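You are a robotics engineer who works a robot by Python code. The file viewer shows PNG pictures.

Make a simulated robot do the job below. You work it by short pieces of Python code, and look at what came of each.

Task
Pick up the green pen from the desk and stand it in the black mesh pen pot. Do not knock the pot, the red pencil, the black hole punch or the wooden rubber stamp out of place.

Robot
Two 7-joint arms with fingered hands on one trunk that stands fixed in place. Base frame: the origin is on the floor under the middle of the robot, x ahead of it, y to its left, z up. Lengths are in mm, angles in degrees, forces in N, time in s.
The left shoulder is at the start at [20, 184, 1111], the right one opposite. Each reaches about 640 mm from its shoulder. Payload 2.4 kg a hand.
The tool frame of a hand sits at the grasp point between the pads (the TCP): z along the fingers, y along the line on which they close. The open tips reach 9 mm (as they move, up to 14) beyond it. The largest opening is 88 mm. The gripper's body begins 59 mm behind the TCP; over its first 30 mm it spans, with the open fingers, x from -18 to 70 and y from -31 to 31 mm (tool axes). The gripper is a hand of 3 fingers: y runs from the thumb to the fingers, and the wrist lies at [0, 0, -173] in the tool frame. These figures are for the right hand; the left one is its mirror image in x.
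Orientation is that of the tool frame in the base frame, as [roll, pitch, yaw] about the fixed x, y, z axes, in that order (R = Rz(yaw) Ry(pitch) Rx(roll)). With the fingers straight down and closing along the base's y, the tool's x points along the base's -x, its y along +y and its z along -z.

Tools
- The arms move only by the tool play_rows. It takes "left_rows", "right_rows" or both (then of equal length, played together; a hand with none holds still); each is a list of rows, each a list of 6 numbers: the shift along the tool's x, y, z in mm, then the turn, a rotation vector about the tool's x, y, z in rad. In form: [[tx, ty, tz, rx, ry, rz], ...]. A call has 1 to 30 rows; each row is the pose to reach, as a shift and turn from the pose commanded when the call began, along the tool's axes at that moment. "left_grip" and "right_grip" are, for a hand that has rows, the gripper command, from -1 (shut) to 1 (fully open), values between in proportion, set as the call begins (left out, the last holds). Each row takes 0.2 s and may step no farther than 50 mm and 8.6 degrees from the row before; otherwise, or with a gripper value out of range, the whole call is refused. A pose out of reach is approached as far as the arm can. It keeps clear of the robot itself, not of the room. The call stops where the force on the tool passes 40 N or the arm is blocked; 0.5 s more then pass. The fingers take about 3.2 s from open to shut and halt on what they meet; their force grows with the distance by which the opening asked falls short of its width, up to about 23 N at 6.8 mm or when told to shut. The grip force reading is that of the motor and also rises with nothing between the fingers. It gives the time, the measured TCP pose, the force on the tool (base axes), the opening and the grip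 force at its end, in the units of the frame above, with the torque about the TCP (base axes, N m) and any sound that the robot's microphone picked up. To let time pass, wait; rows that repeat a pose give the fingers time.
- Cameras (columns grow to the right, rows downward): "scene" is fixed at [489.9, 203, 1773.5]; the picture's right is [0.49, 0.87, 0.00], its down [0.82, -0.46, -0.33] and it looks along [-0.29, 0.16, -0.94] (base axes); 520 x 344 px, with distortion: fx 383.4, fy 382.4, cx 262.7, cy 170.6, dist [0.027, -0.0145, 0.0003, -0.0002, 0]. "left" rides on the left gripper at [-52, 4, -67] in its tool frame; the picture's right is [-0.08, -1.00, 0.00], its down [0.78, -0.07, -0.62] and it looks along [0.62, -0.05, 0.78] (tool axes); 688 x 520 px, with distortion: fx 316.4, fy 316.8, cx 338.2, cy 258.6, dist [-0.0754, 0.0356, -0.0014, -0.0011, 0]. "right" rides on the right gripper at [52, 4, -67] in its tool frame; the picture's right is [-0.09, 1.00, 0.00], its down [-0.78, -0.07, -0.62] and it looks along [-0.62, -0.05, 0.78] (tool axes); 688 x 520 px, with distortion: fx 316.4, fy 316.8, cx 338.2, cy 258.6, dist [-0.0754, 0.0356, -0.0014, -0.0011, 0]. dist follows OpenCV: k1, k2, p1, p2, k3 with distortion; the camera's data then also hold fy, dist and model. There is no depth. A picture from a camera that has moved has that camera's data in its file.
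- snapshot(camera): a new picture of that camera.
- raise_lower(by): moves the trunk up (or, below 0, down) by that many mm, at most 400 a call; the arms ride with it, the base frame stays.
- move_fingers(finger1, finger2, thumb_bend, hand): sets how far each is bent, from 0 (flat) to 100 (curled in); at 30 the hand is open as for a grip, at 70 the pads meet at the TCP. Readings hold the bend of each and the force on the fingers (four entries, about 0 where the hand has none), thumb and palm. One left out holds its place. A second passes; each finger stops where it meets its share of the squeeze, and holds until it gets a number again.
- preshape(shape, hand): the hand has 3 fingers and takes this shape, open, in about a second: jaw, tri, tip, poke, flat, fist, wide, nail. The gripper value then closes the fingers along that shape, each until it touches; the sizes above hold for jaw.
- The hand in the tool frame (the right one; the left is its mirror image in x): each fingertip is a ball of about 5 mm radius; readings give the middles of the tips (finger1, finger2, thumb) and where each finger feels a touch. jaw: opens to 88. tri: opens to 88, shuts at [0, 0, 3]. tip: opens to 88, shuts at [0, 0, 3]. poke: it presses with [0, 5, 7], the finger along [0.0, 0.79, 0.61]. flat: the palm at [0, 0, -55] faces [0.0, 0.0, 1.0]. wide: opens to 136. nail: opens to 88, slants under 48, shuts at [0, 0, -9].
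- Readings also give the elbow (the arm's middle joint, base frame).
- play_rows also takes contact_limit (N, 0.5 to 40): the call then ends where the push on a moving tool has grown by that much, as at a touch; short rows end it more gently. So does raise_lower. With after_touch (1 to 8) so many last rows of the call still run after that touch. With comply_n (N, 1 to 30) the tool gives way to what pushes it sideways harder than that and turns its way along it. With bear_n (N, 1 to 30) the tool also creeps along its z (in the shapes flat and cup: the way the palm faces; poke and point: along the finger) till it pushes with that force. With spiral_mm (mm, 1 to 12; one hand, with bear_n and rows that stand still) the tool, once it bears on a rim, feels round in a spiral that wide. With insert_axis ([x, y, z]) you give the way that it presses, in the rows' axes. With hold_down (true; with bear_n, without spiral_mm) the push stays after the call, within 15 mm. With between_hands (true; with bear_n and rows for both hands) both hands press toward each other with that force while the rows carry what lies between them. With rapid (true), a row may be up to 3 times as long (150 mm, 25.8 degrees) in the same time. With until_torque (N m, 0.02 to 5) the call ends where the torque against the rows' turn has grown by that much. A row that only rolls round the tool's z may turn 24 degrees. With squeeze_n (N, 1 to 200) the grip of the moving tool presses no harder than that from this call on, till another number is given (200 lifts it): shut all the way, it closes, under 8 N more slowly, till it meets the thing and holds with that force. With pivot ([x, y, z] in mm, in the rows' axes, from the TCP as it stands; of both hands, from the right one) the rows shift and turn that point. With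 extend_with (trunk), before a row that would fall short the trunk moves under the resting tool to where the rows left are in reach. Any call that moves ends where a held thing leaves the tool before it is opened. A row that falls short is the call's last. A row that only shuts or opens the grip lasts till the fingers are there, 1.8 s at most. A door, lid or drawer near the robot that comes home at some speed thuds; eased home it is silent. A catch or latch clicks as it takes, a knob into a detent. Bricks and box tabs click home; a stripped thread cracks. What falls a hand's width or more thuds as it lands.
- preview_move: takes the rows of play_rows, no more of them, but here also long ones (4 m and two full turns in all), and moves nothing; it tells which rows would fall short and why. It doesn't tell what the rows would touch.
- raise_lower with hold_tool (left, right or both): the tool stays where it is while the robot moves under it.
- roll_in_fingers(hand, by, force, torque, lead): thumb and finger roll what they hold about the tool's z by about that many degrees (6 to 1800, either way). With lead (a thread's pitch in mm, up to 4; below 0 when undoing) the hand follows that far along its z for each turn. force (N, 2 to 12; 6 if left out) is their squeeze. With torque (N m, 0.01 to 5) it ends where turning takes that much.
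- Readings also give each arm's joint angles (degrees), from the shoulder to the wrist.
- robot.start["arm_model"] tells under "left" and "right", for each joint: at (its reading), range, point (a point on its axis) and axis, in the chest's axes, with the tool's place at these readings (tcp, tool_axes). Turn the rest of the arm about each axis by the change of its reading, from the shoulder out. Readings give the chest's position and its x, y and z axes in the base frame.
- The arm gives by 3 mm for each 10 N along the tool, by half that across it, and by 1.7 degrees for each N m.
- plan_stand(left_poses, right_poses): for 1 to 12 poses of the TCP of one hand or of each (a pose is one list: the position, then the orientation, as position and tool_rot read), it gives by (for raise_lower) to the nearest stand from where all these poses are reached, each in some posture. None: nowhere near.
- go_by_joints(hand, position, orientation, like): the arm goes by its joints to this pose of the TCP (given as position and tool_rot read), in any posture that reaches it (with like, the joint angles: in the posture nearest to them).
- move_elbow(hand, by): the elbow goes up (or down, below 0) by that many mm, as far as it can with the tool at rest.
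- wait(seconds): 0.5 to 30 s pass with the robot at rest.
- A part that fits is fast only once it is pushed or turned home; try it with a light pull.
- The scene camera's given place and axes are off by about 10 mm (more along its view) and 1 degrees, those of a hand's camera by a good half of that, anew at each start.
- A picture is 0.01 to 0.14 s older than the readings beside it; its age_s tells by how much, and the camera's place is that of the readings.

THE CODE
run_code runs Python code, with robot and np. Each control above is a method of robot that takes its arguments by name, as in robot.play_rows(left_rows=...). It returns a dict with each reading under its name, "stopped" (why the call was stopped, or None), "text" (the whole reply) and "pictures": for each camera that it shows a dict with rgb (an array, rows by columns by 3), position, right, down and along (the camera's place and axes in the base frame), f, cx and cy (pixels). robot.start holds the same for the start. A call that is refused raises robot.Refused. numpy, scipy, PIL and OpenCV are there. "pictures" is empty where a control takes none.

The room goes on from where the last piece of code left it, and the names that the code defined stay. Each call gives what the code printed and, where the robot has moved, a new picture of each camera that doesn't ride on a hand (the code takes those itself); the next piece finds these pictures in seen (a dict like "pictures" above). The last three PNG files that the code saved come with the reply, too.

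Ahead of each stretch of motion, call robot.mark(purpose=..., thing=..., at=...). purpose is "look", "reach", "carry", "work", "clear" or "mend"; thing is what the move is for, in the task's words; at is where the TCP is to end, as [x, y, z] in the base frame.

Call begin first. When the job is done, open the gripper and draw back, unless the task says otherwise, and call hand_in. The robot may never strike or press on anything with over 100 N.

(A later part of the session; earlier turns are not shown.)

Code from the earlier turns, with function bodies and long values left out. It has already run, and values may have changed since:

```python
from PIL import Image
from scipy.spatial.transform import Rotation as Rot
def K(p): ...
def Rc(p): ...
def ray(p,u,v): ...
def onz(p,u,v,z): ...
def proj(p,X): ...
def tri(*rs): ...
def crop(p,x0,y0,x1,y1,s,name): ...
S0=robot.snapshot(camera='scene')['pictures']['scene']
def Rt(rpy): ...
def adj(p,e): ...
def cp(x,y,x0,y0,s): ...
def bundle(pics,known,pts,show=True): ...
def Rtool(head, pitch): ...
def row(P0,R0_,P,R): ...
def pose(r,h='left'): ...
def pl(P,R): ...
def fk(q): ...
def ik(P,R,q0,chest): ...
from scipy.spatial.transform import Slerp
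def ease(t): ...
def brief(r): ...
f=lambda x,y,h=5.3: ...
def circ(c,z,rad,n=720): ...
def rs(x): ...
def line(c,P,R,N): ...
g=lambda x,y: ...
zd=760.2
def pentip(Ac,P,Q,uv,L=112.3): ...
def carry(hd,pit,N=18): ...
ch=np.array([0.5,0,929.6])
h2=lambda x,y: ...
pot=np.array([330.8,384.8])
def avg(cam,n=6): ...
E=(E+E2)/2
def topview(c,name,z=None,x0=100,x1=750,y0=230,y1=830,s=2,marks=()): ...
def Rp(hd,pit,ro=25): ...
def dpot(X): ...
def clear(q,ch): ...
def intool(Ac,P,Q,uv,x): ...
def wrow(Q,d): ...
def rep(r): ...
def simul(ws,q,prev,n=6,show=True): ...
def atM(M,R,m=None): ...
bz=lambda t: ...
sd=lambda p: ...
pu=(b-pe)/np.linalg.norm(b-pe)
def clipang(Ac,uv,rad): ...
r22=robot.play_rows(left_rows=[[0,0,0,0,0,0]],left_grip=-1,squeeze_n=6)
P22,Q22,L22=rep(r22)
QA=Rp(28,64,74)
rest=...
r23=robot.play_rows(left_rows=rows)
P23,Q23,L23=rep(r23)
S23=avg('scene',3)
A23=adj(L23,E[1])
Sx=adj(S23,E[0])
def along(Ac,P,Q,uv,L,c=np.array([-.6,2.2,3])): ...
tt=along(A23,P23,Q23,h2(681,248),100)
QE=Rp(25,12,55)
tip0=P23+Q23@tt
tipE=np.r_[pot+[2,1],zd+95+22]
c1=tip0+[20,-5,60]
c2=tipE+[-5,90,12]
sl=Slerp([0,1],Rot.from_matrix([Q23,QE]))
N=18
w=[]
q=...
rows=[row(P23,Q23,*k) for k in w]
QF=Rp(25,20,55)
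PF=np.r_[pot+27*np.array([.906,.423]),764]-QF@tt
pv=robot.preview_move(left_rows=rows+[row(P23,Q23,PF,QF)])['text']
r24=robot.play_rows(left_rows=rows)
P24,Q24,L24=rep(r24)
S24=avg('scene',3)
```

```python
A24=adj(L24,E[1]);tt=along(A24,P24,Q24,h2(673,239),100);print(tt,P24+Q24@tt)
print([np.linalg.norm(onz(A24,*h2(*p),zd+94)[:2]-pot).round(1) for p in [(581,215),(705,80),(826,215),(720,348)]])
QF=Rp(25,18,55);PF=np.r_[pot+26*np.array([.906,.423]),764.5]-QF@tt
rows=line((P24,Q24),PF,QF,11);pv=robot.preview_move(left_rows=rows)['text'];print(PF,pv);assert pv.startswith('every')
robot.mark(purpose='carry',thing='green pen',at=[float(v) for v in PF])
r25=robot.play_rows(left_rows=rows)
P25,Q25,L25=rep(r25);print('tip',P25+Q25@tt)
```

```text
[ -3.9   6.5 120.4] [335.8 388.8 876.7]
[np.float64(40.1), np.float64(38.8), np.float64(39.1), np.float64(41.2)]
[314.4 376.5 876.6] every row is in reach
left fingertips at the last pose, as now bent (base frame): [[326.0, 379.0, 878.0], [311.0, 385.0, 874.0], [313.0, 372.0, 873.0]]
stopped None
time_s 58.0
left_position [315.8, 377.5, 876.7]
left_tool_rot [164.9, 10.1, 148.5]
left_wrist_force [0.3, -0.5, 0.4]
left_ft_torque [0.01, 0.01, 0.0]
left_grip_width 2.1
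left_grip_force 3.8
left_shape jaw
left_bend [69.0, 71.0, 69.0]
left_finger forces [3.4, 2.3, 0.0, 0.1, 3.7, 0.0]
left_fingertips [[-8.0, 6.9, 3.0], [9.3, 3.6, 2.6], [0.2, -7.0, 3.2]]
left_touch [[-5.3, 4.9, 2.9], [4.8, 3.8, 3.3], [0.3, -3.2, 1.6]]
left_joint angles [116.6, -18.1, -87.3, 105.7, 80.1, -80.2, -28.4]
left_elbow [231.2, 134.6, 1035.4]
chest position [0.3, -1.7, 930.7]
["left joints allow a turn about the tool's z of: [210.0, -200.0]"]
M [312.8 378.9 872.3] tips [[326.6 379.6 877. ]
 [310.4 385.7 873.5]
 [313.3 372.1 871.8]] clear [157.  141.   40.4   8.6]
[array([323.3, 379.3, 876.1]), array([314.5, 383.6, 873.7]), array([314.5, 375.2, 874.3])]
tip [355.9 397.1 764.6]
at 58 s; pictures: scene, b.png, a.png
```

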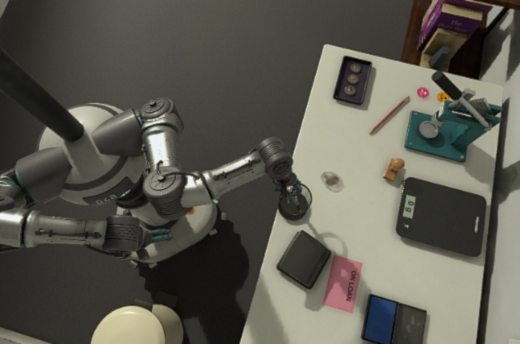

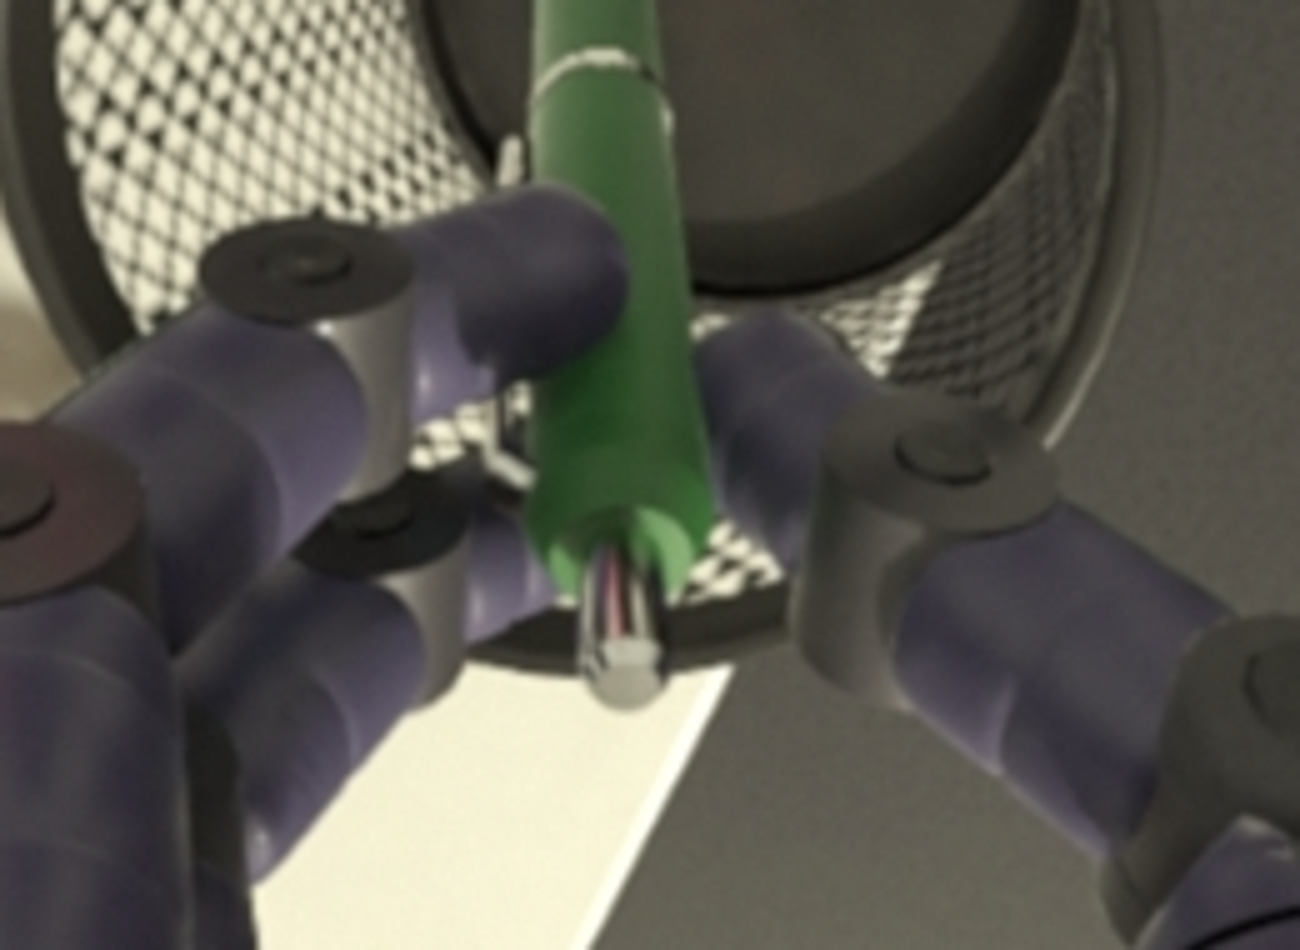

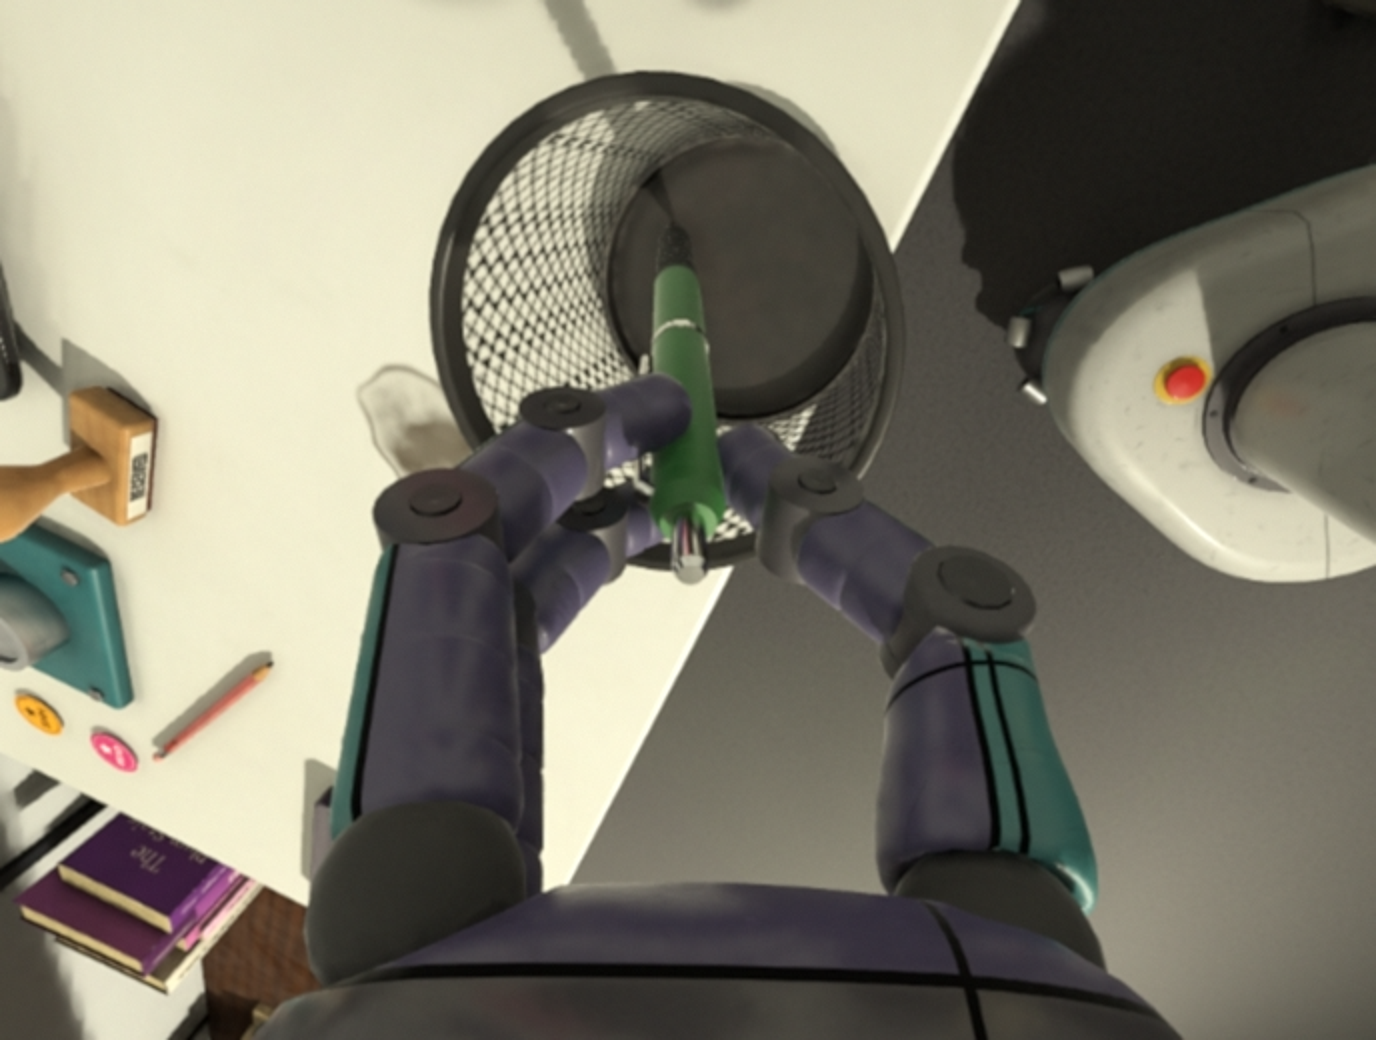

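```python
PC=P25+np.array([-45,-5,115])
robot.mark(purpose='clear',thing='green pen',at=[float(v) for v in PC])
r26=robot.play_rows(left_rows=[wrow(Q25,[0,0,z]) for z in (0,0,0,.5,1.5,3)],left_grip=-0.15)
P26,Q26,L26=rep(r26)
```

```text
stopped None
time_s 60.7
left_position [314.6, 376.3, 880.5]
left_tool_rot [164.9, 10.1, 148.5]
left_wrist_force [0.2, 0.2, -0.4]
left_ft_torque [0.0, 0.03, 0.03]
left_grip_width 36.4
left_grip_force 0.0
left_shape jaw
left_bend [53.0, 53.0, 54.0]
left_finger forces [0.0, 0.0, 0.0, 0.1, 0.0, 0.1]
left_fingertips [[-7.8, 24.1, 4.3], [8.0, 23.5, 4.3], [-0.8, -23.4, 2.7]]
left_joint angles [117.1, -18.2, -87.6, 105.6, 79.6, -80.6, -28.3]
left_elbow [230.4, 132.2, 1036.6]
chest position [0.3, -1.8, 930.7]
["left joints allow a turn about the tool's z of: [210.0, -200.0]"]
M [311.6 377.7 876.1] tips [[333.6 393.3 884. ]
 [320.  400.9 881. ]
 [305.1 356.4 872.1]] clear [160.8 144.8  44.   12.2]
at 61 s; pictures: scene, b.png, a.png
```

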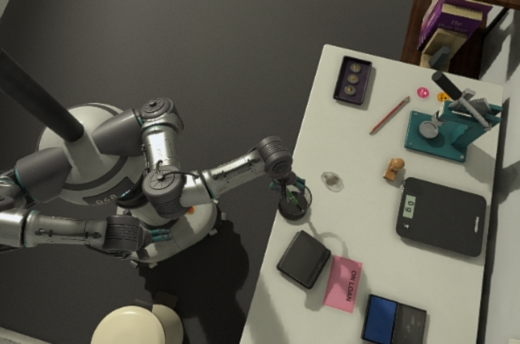

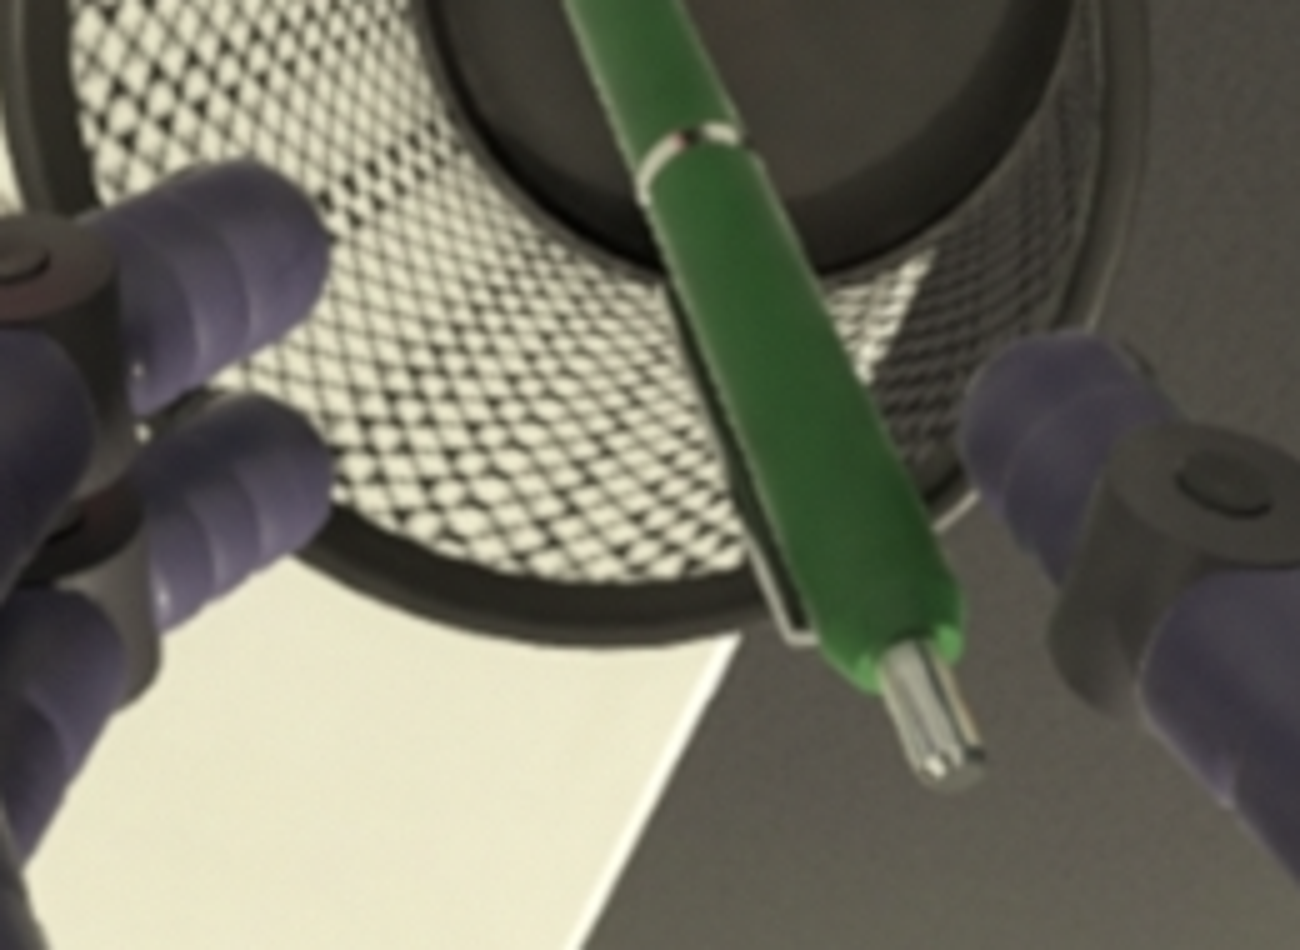

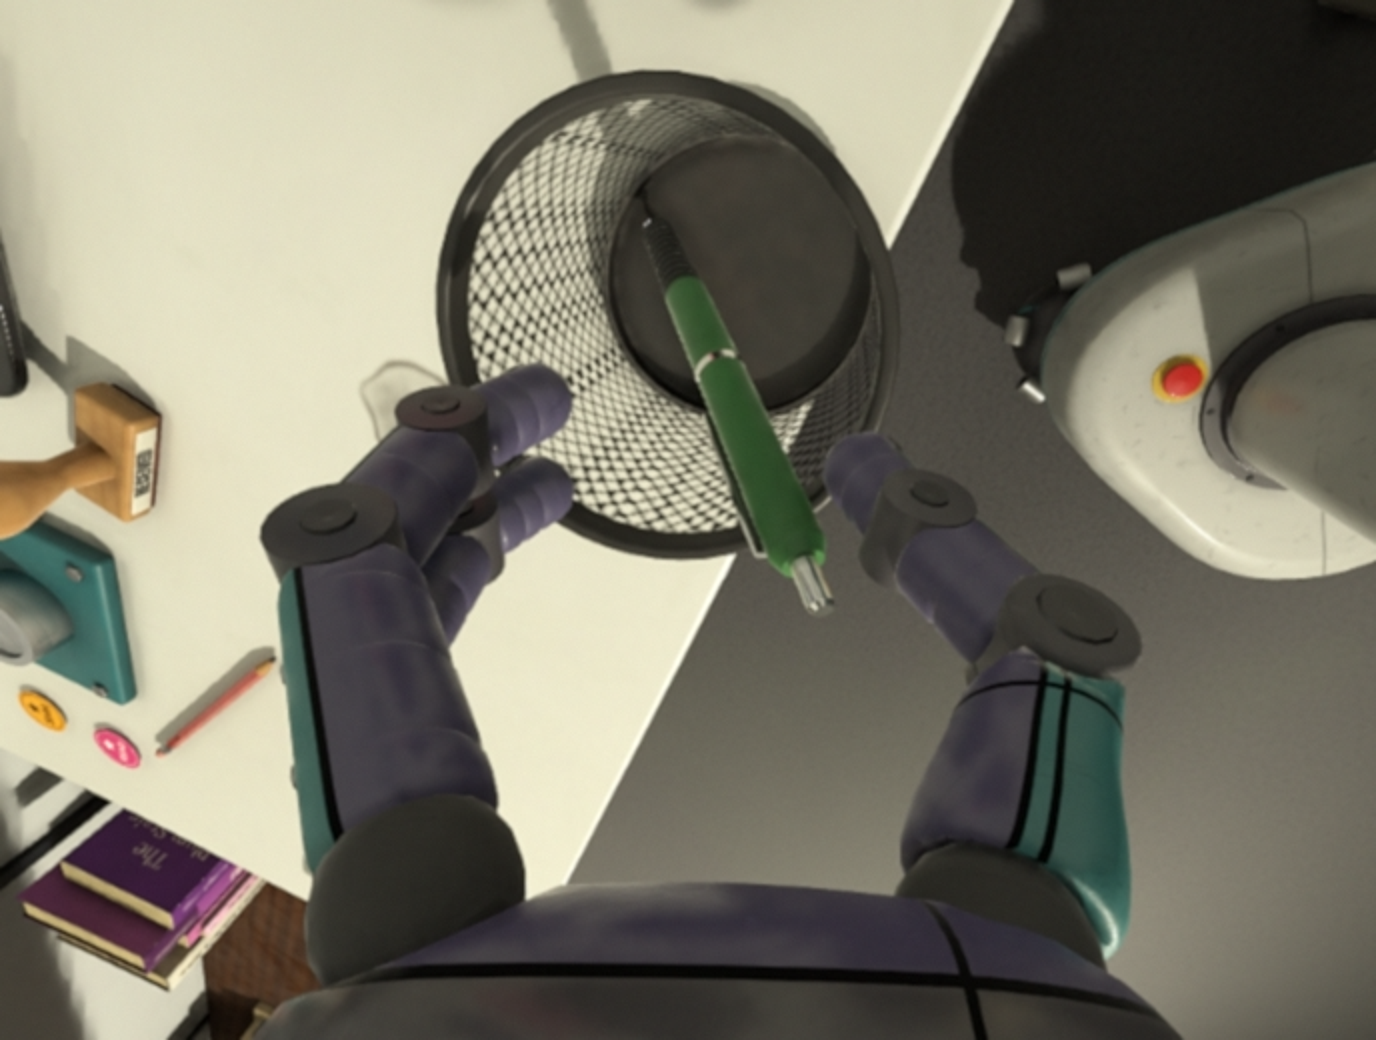

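```python
PC=P26+np.array([-60,-12,115]);C1=P26+np.array([-26,-16,65]);N=9;rows=[]
for i in range(1,N+1):
    t=ease(i/N)*.7+.3*i/N;rows.append(row(P26,Q26,(1-t)**2*P26+2*t*(1-t)*C1+t*t*PC,Q26))
pv=robot.preview_move(left_rows=rows)['text'];print(pv);assert pv.startswith('every')
robot.mark(purpose='clear',thing='green pen',at=[float(v) for v in PC])
r27=robot.play_rows(left_rows=rows,left_grip=1);brief(r27)
L27=robot.snapshot(camera='left')['pictures']['left'];Image.fromarray(L27['rgb']).resize((1376,1040),Image.BICUBIC).save('a.png')
S27=avg('scene',3)
both=np.hstack([S0['rgb'][30:344,240:520],S27['rgb'][30:344,240:520]]);Image.fromarray(both).resize((1680,942),Image.BICUBIC).save('b.png')
```

```text
every row is in reach
left fingertips at the last pose, as now bent (base frame): [[274.0, 382.0, 999.0], [260.0, 390.0, 996.0], [245.0, 345.0, 986.0]]
stopped None
time_s 62.9
left_position [256.1, 364.6, 995.3]
left_tool_rot [164.9, 10.1, 148.5]
left_wrist_force [-0.3, -0.8, 0.2]
left_ft_torque [0.0, 0.01, -0.04]
left_grip_width 88.1
left_grip_force 0.1
left_shape jaw
left_bend [30.0, 29.0, 28.0]
left_finger forces [0.0, 0.0, 0.0, 0.0, 0.1, 0.1]
left_fingertips [[-8.3, 48.9, 2.0], [8.0, 50.1, 4.0], [-0.1, -50.3, 3.4]]
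left_joint angles [132.5, -18.9, -100.2, 99.9, 61.3, -95.2, -27.9]
left_elbow [190.1, 130.8, 1089.8]
chest position [1.3, -0.0, 928.5]
["left joints allow a turn about the tool's z of: [170.0, -200.0]"]
at 63 s; pictures: scene, a.png, b.png
```

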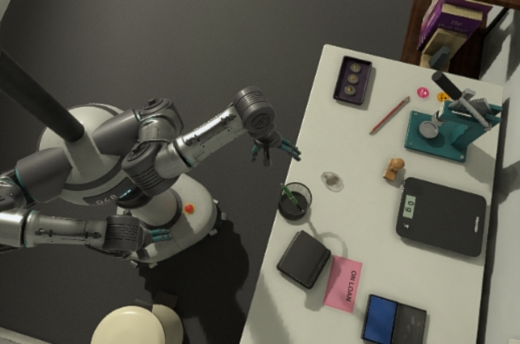

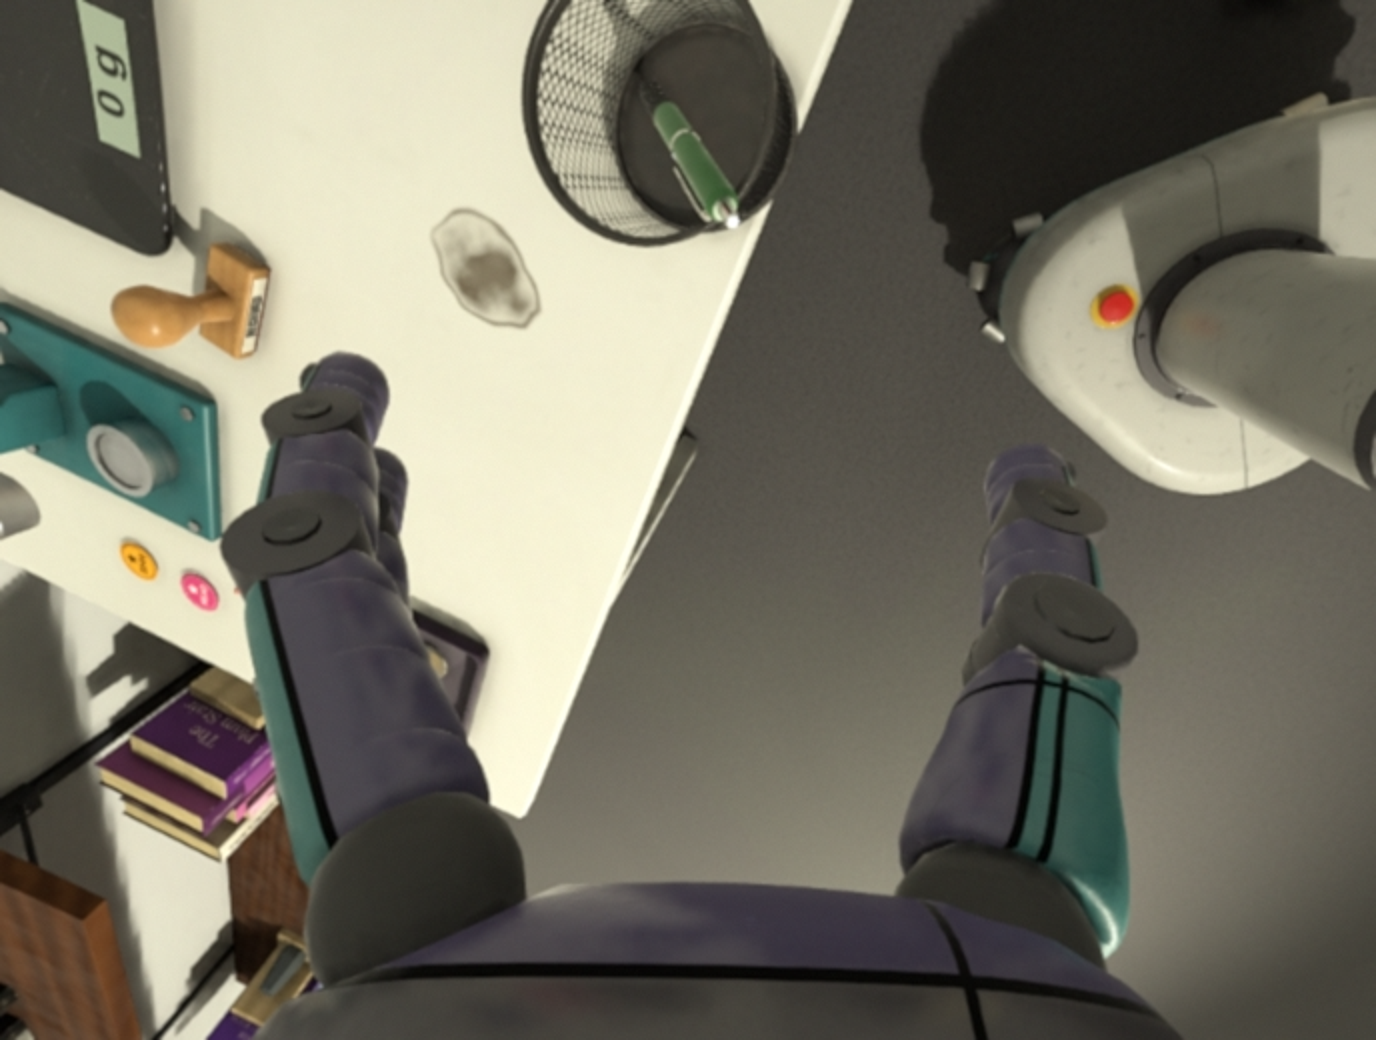

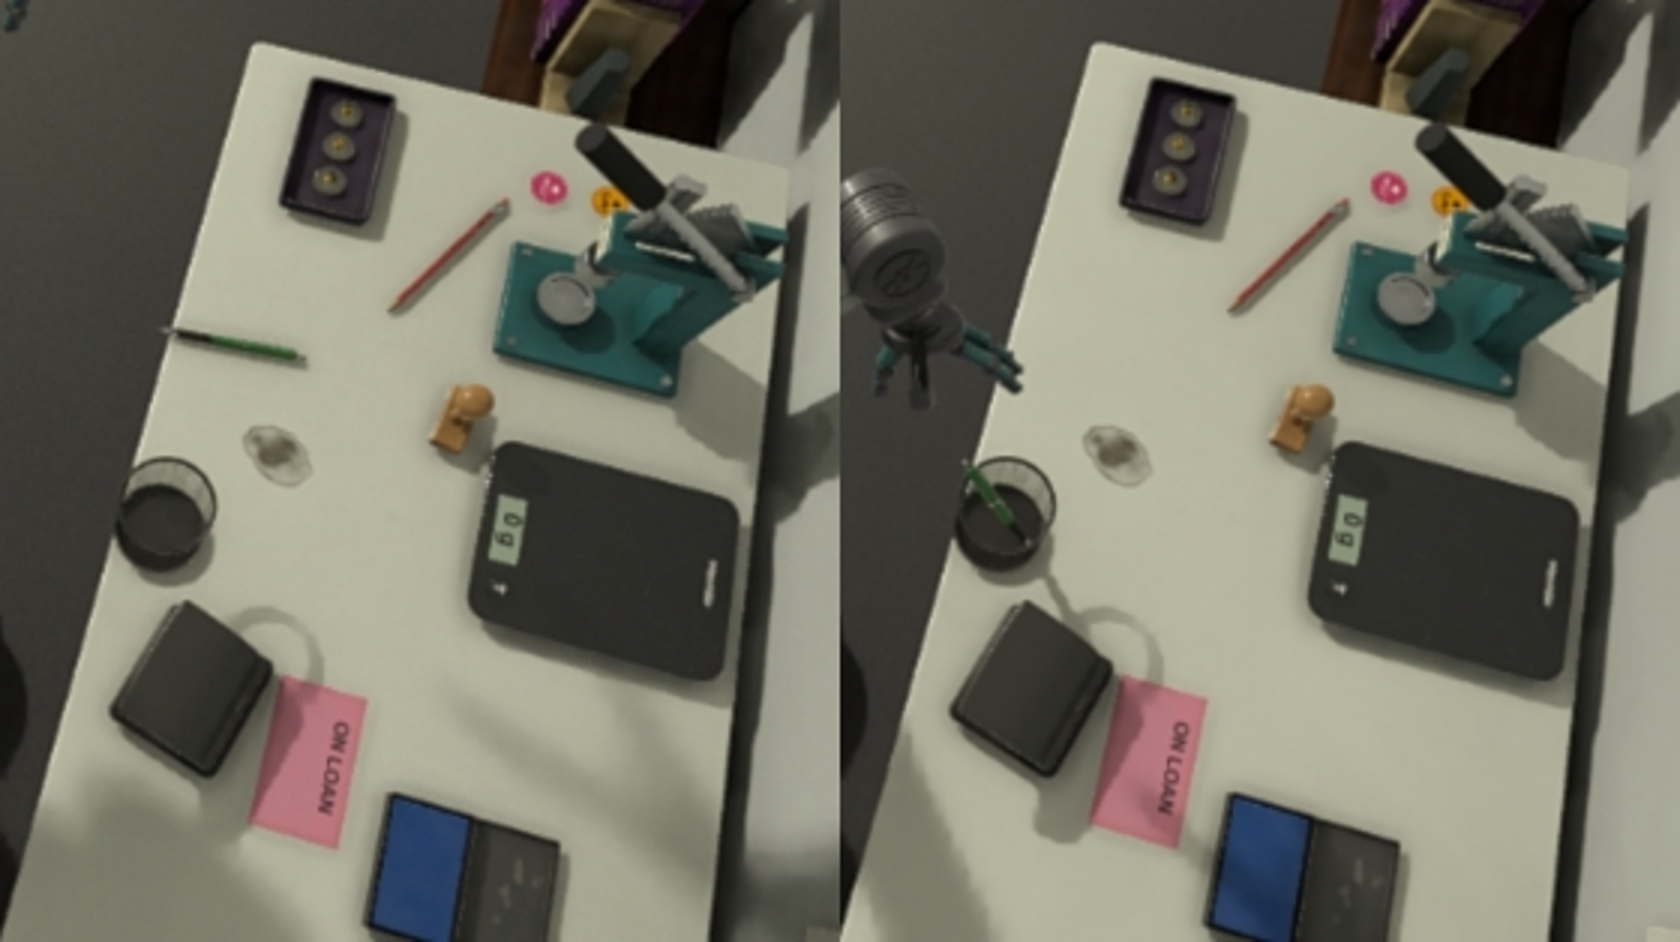

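Request:
hand_in()

```text
Handed in.
```

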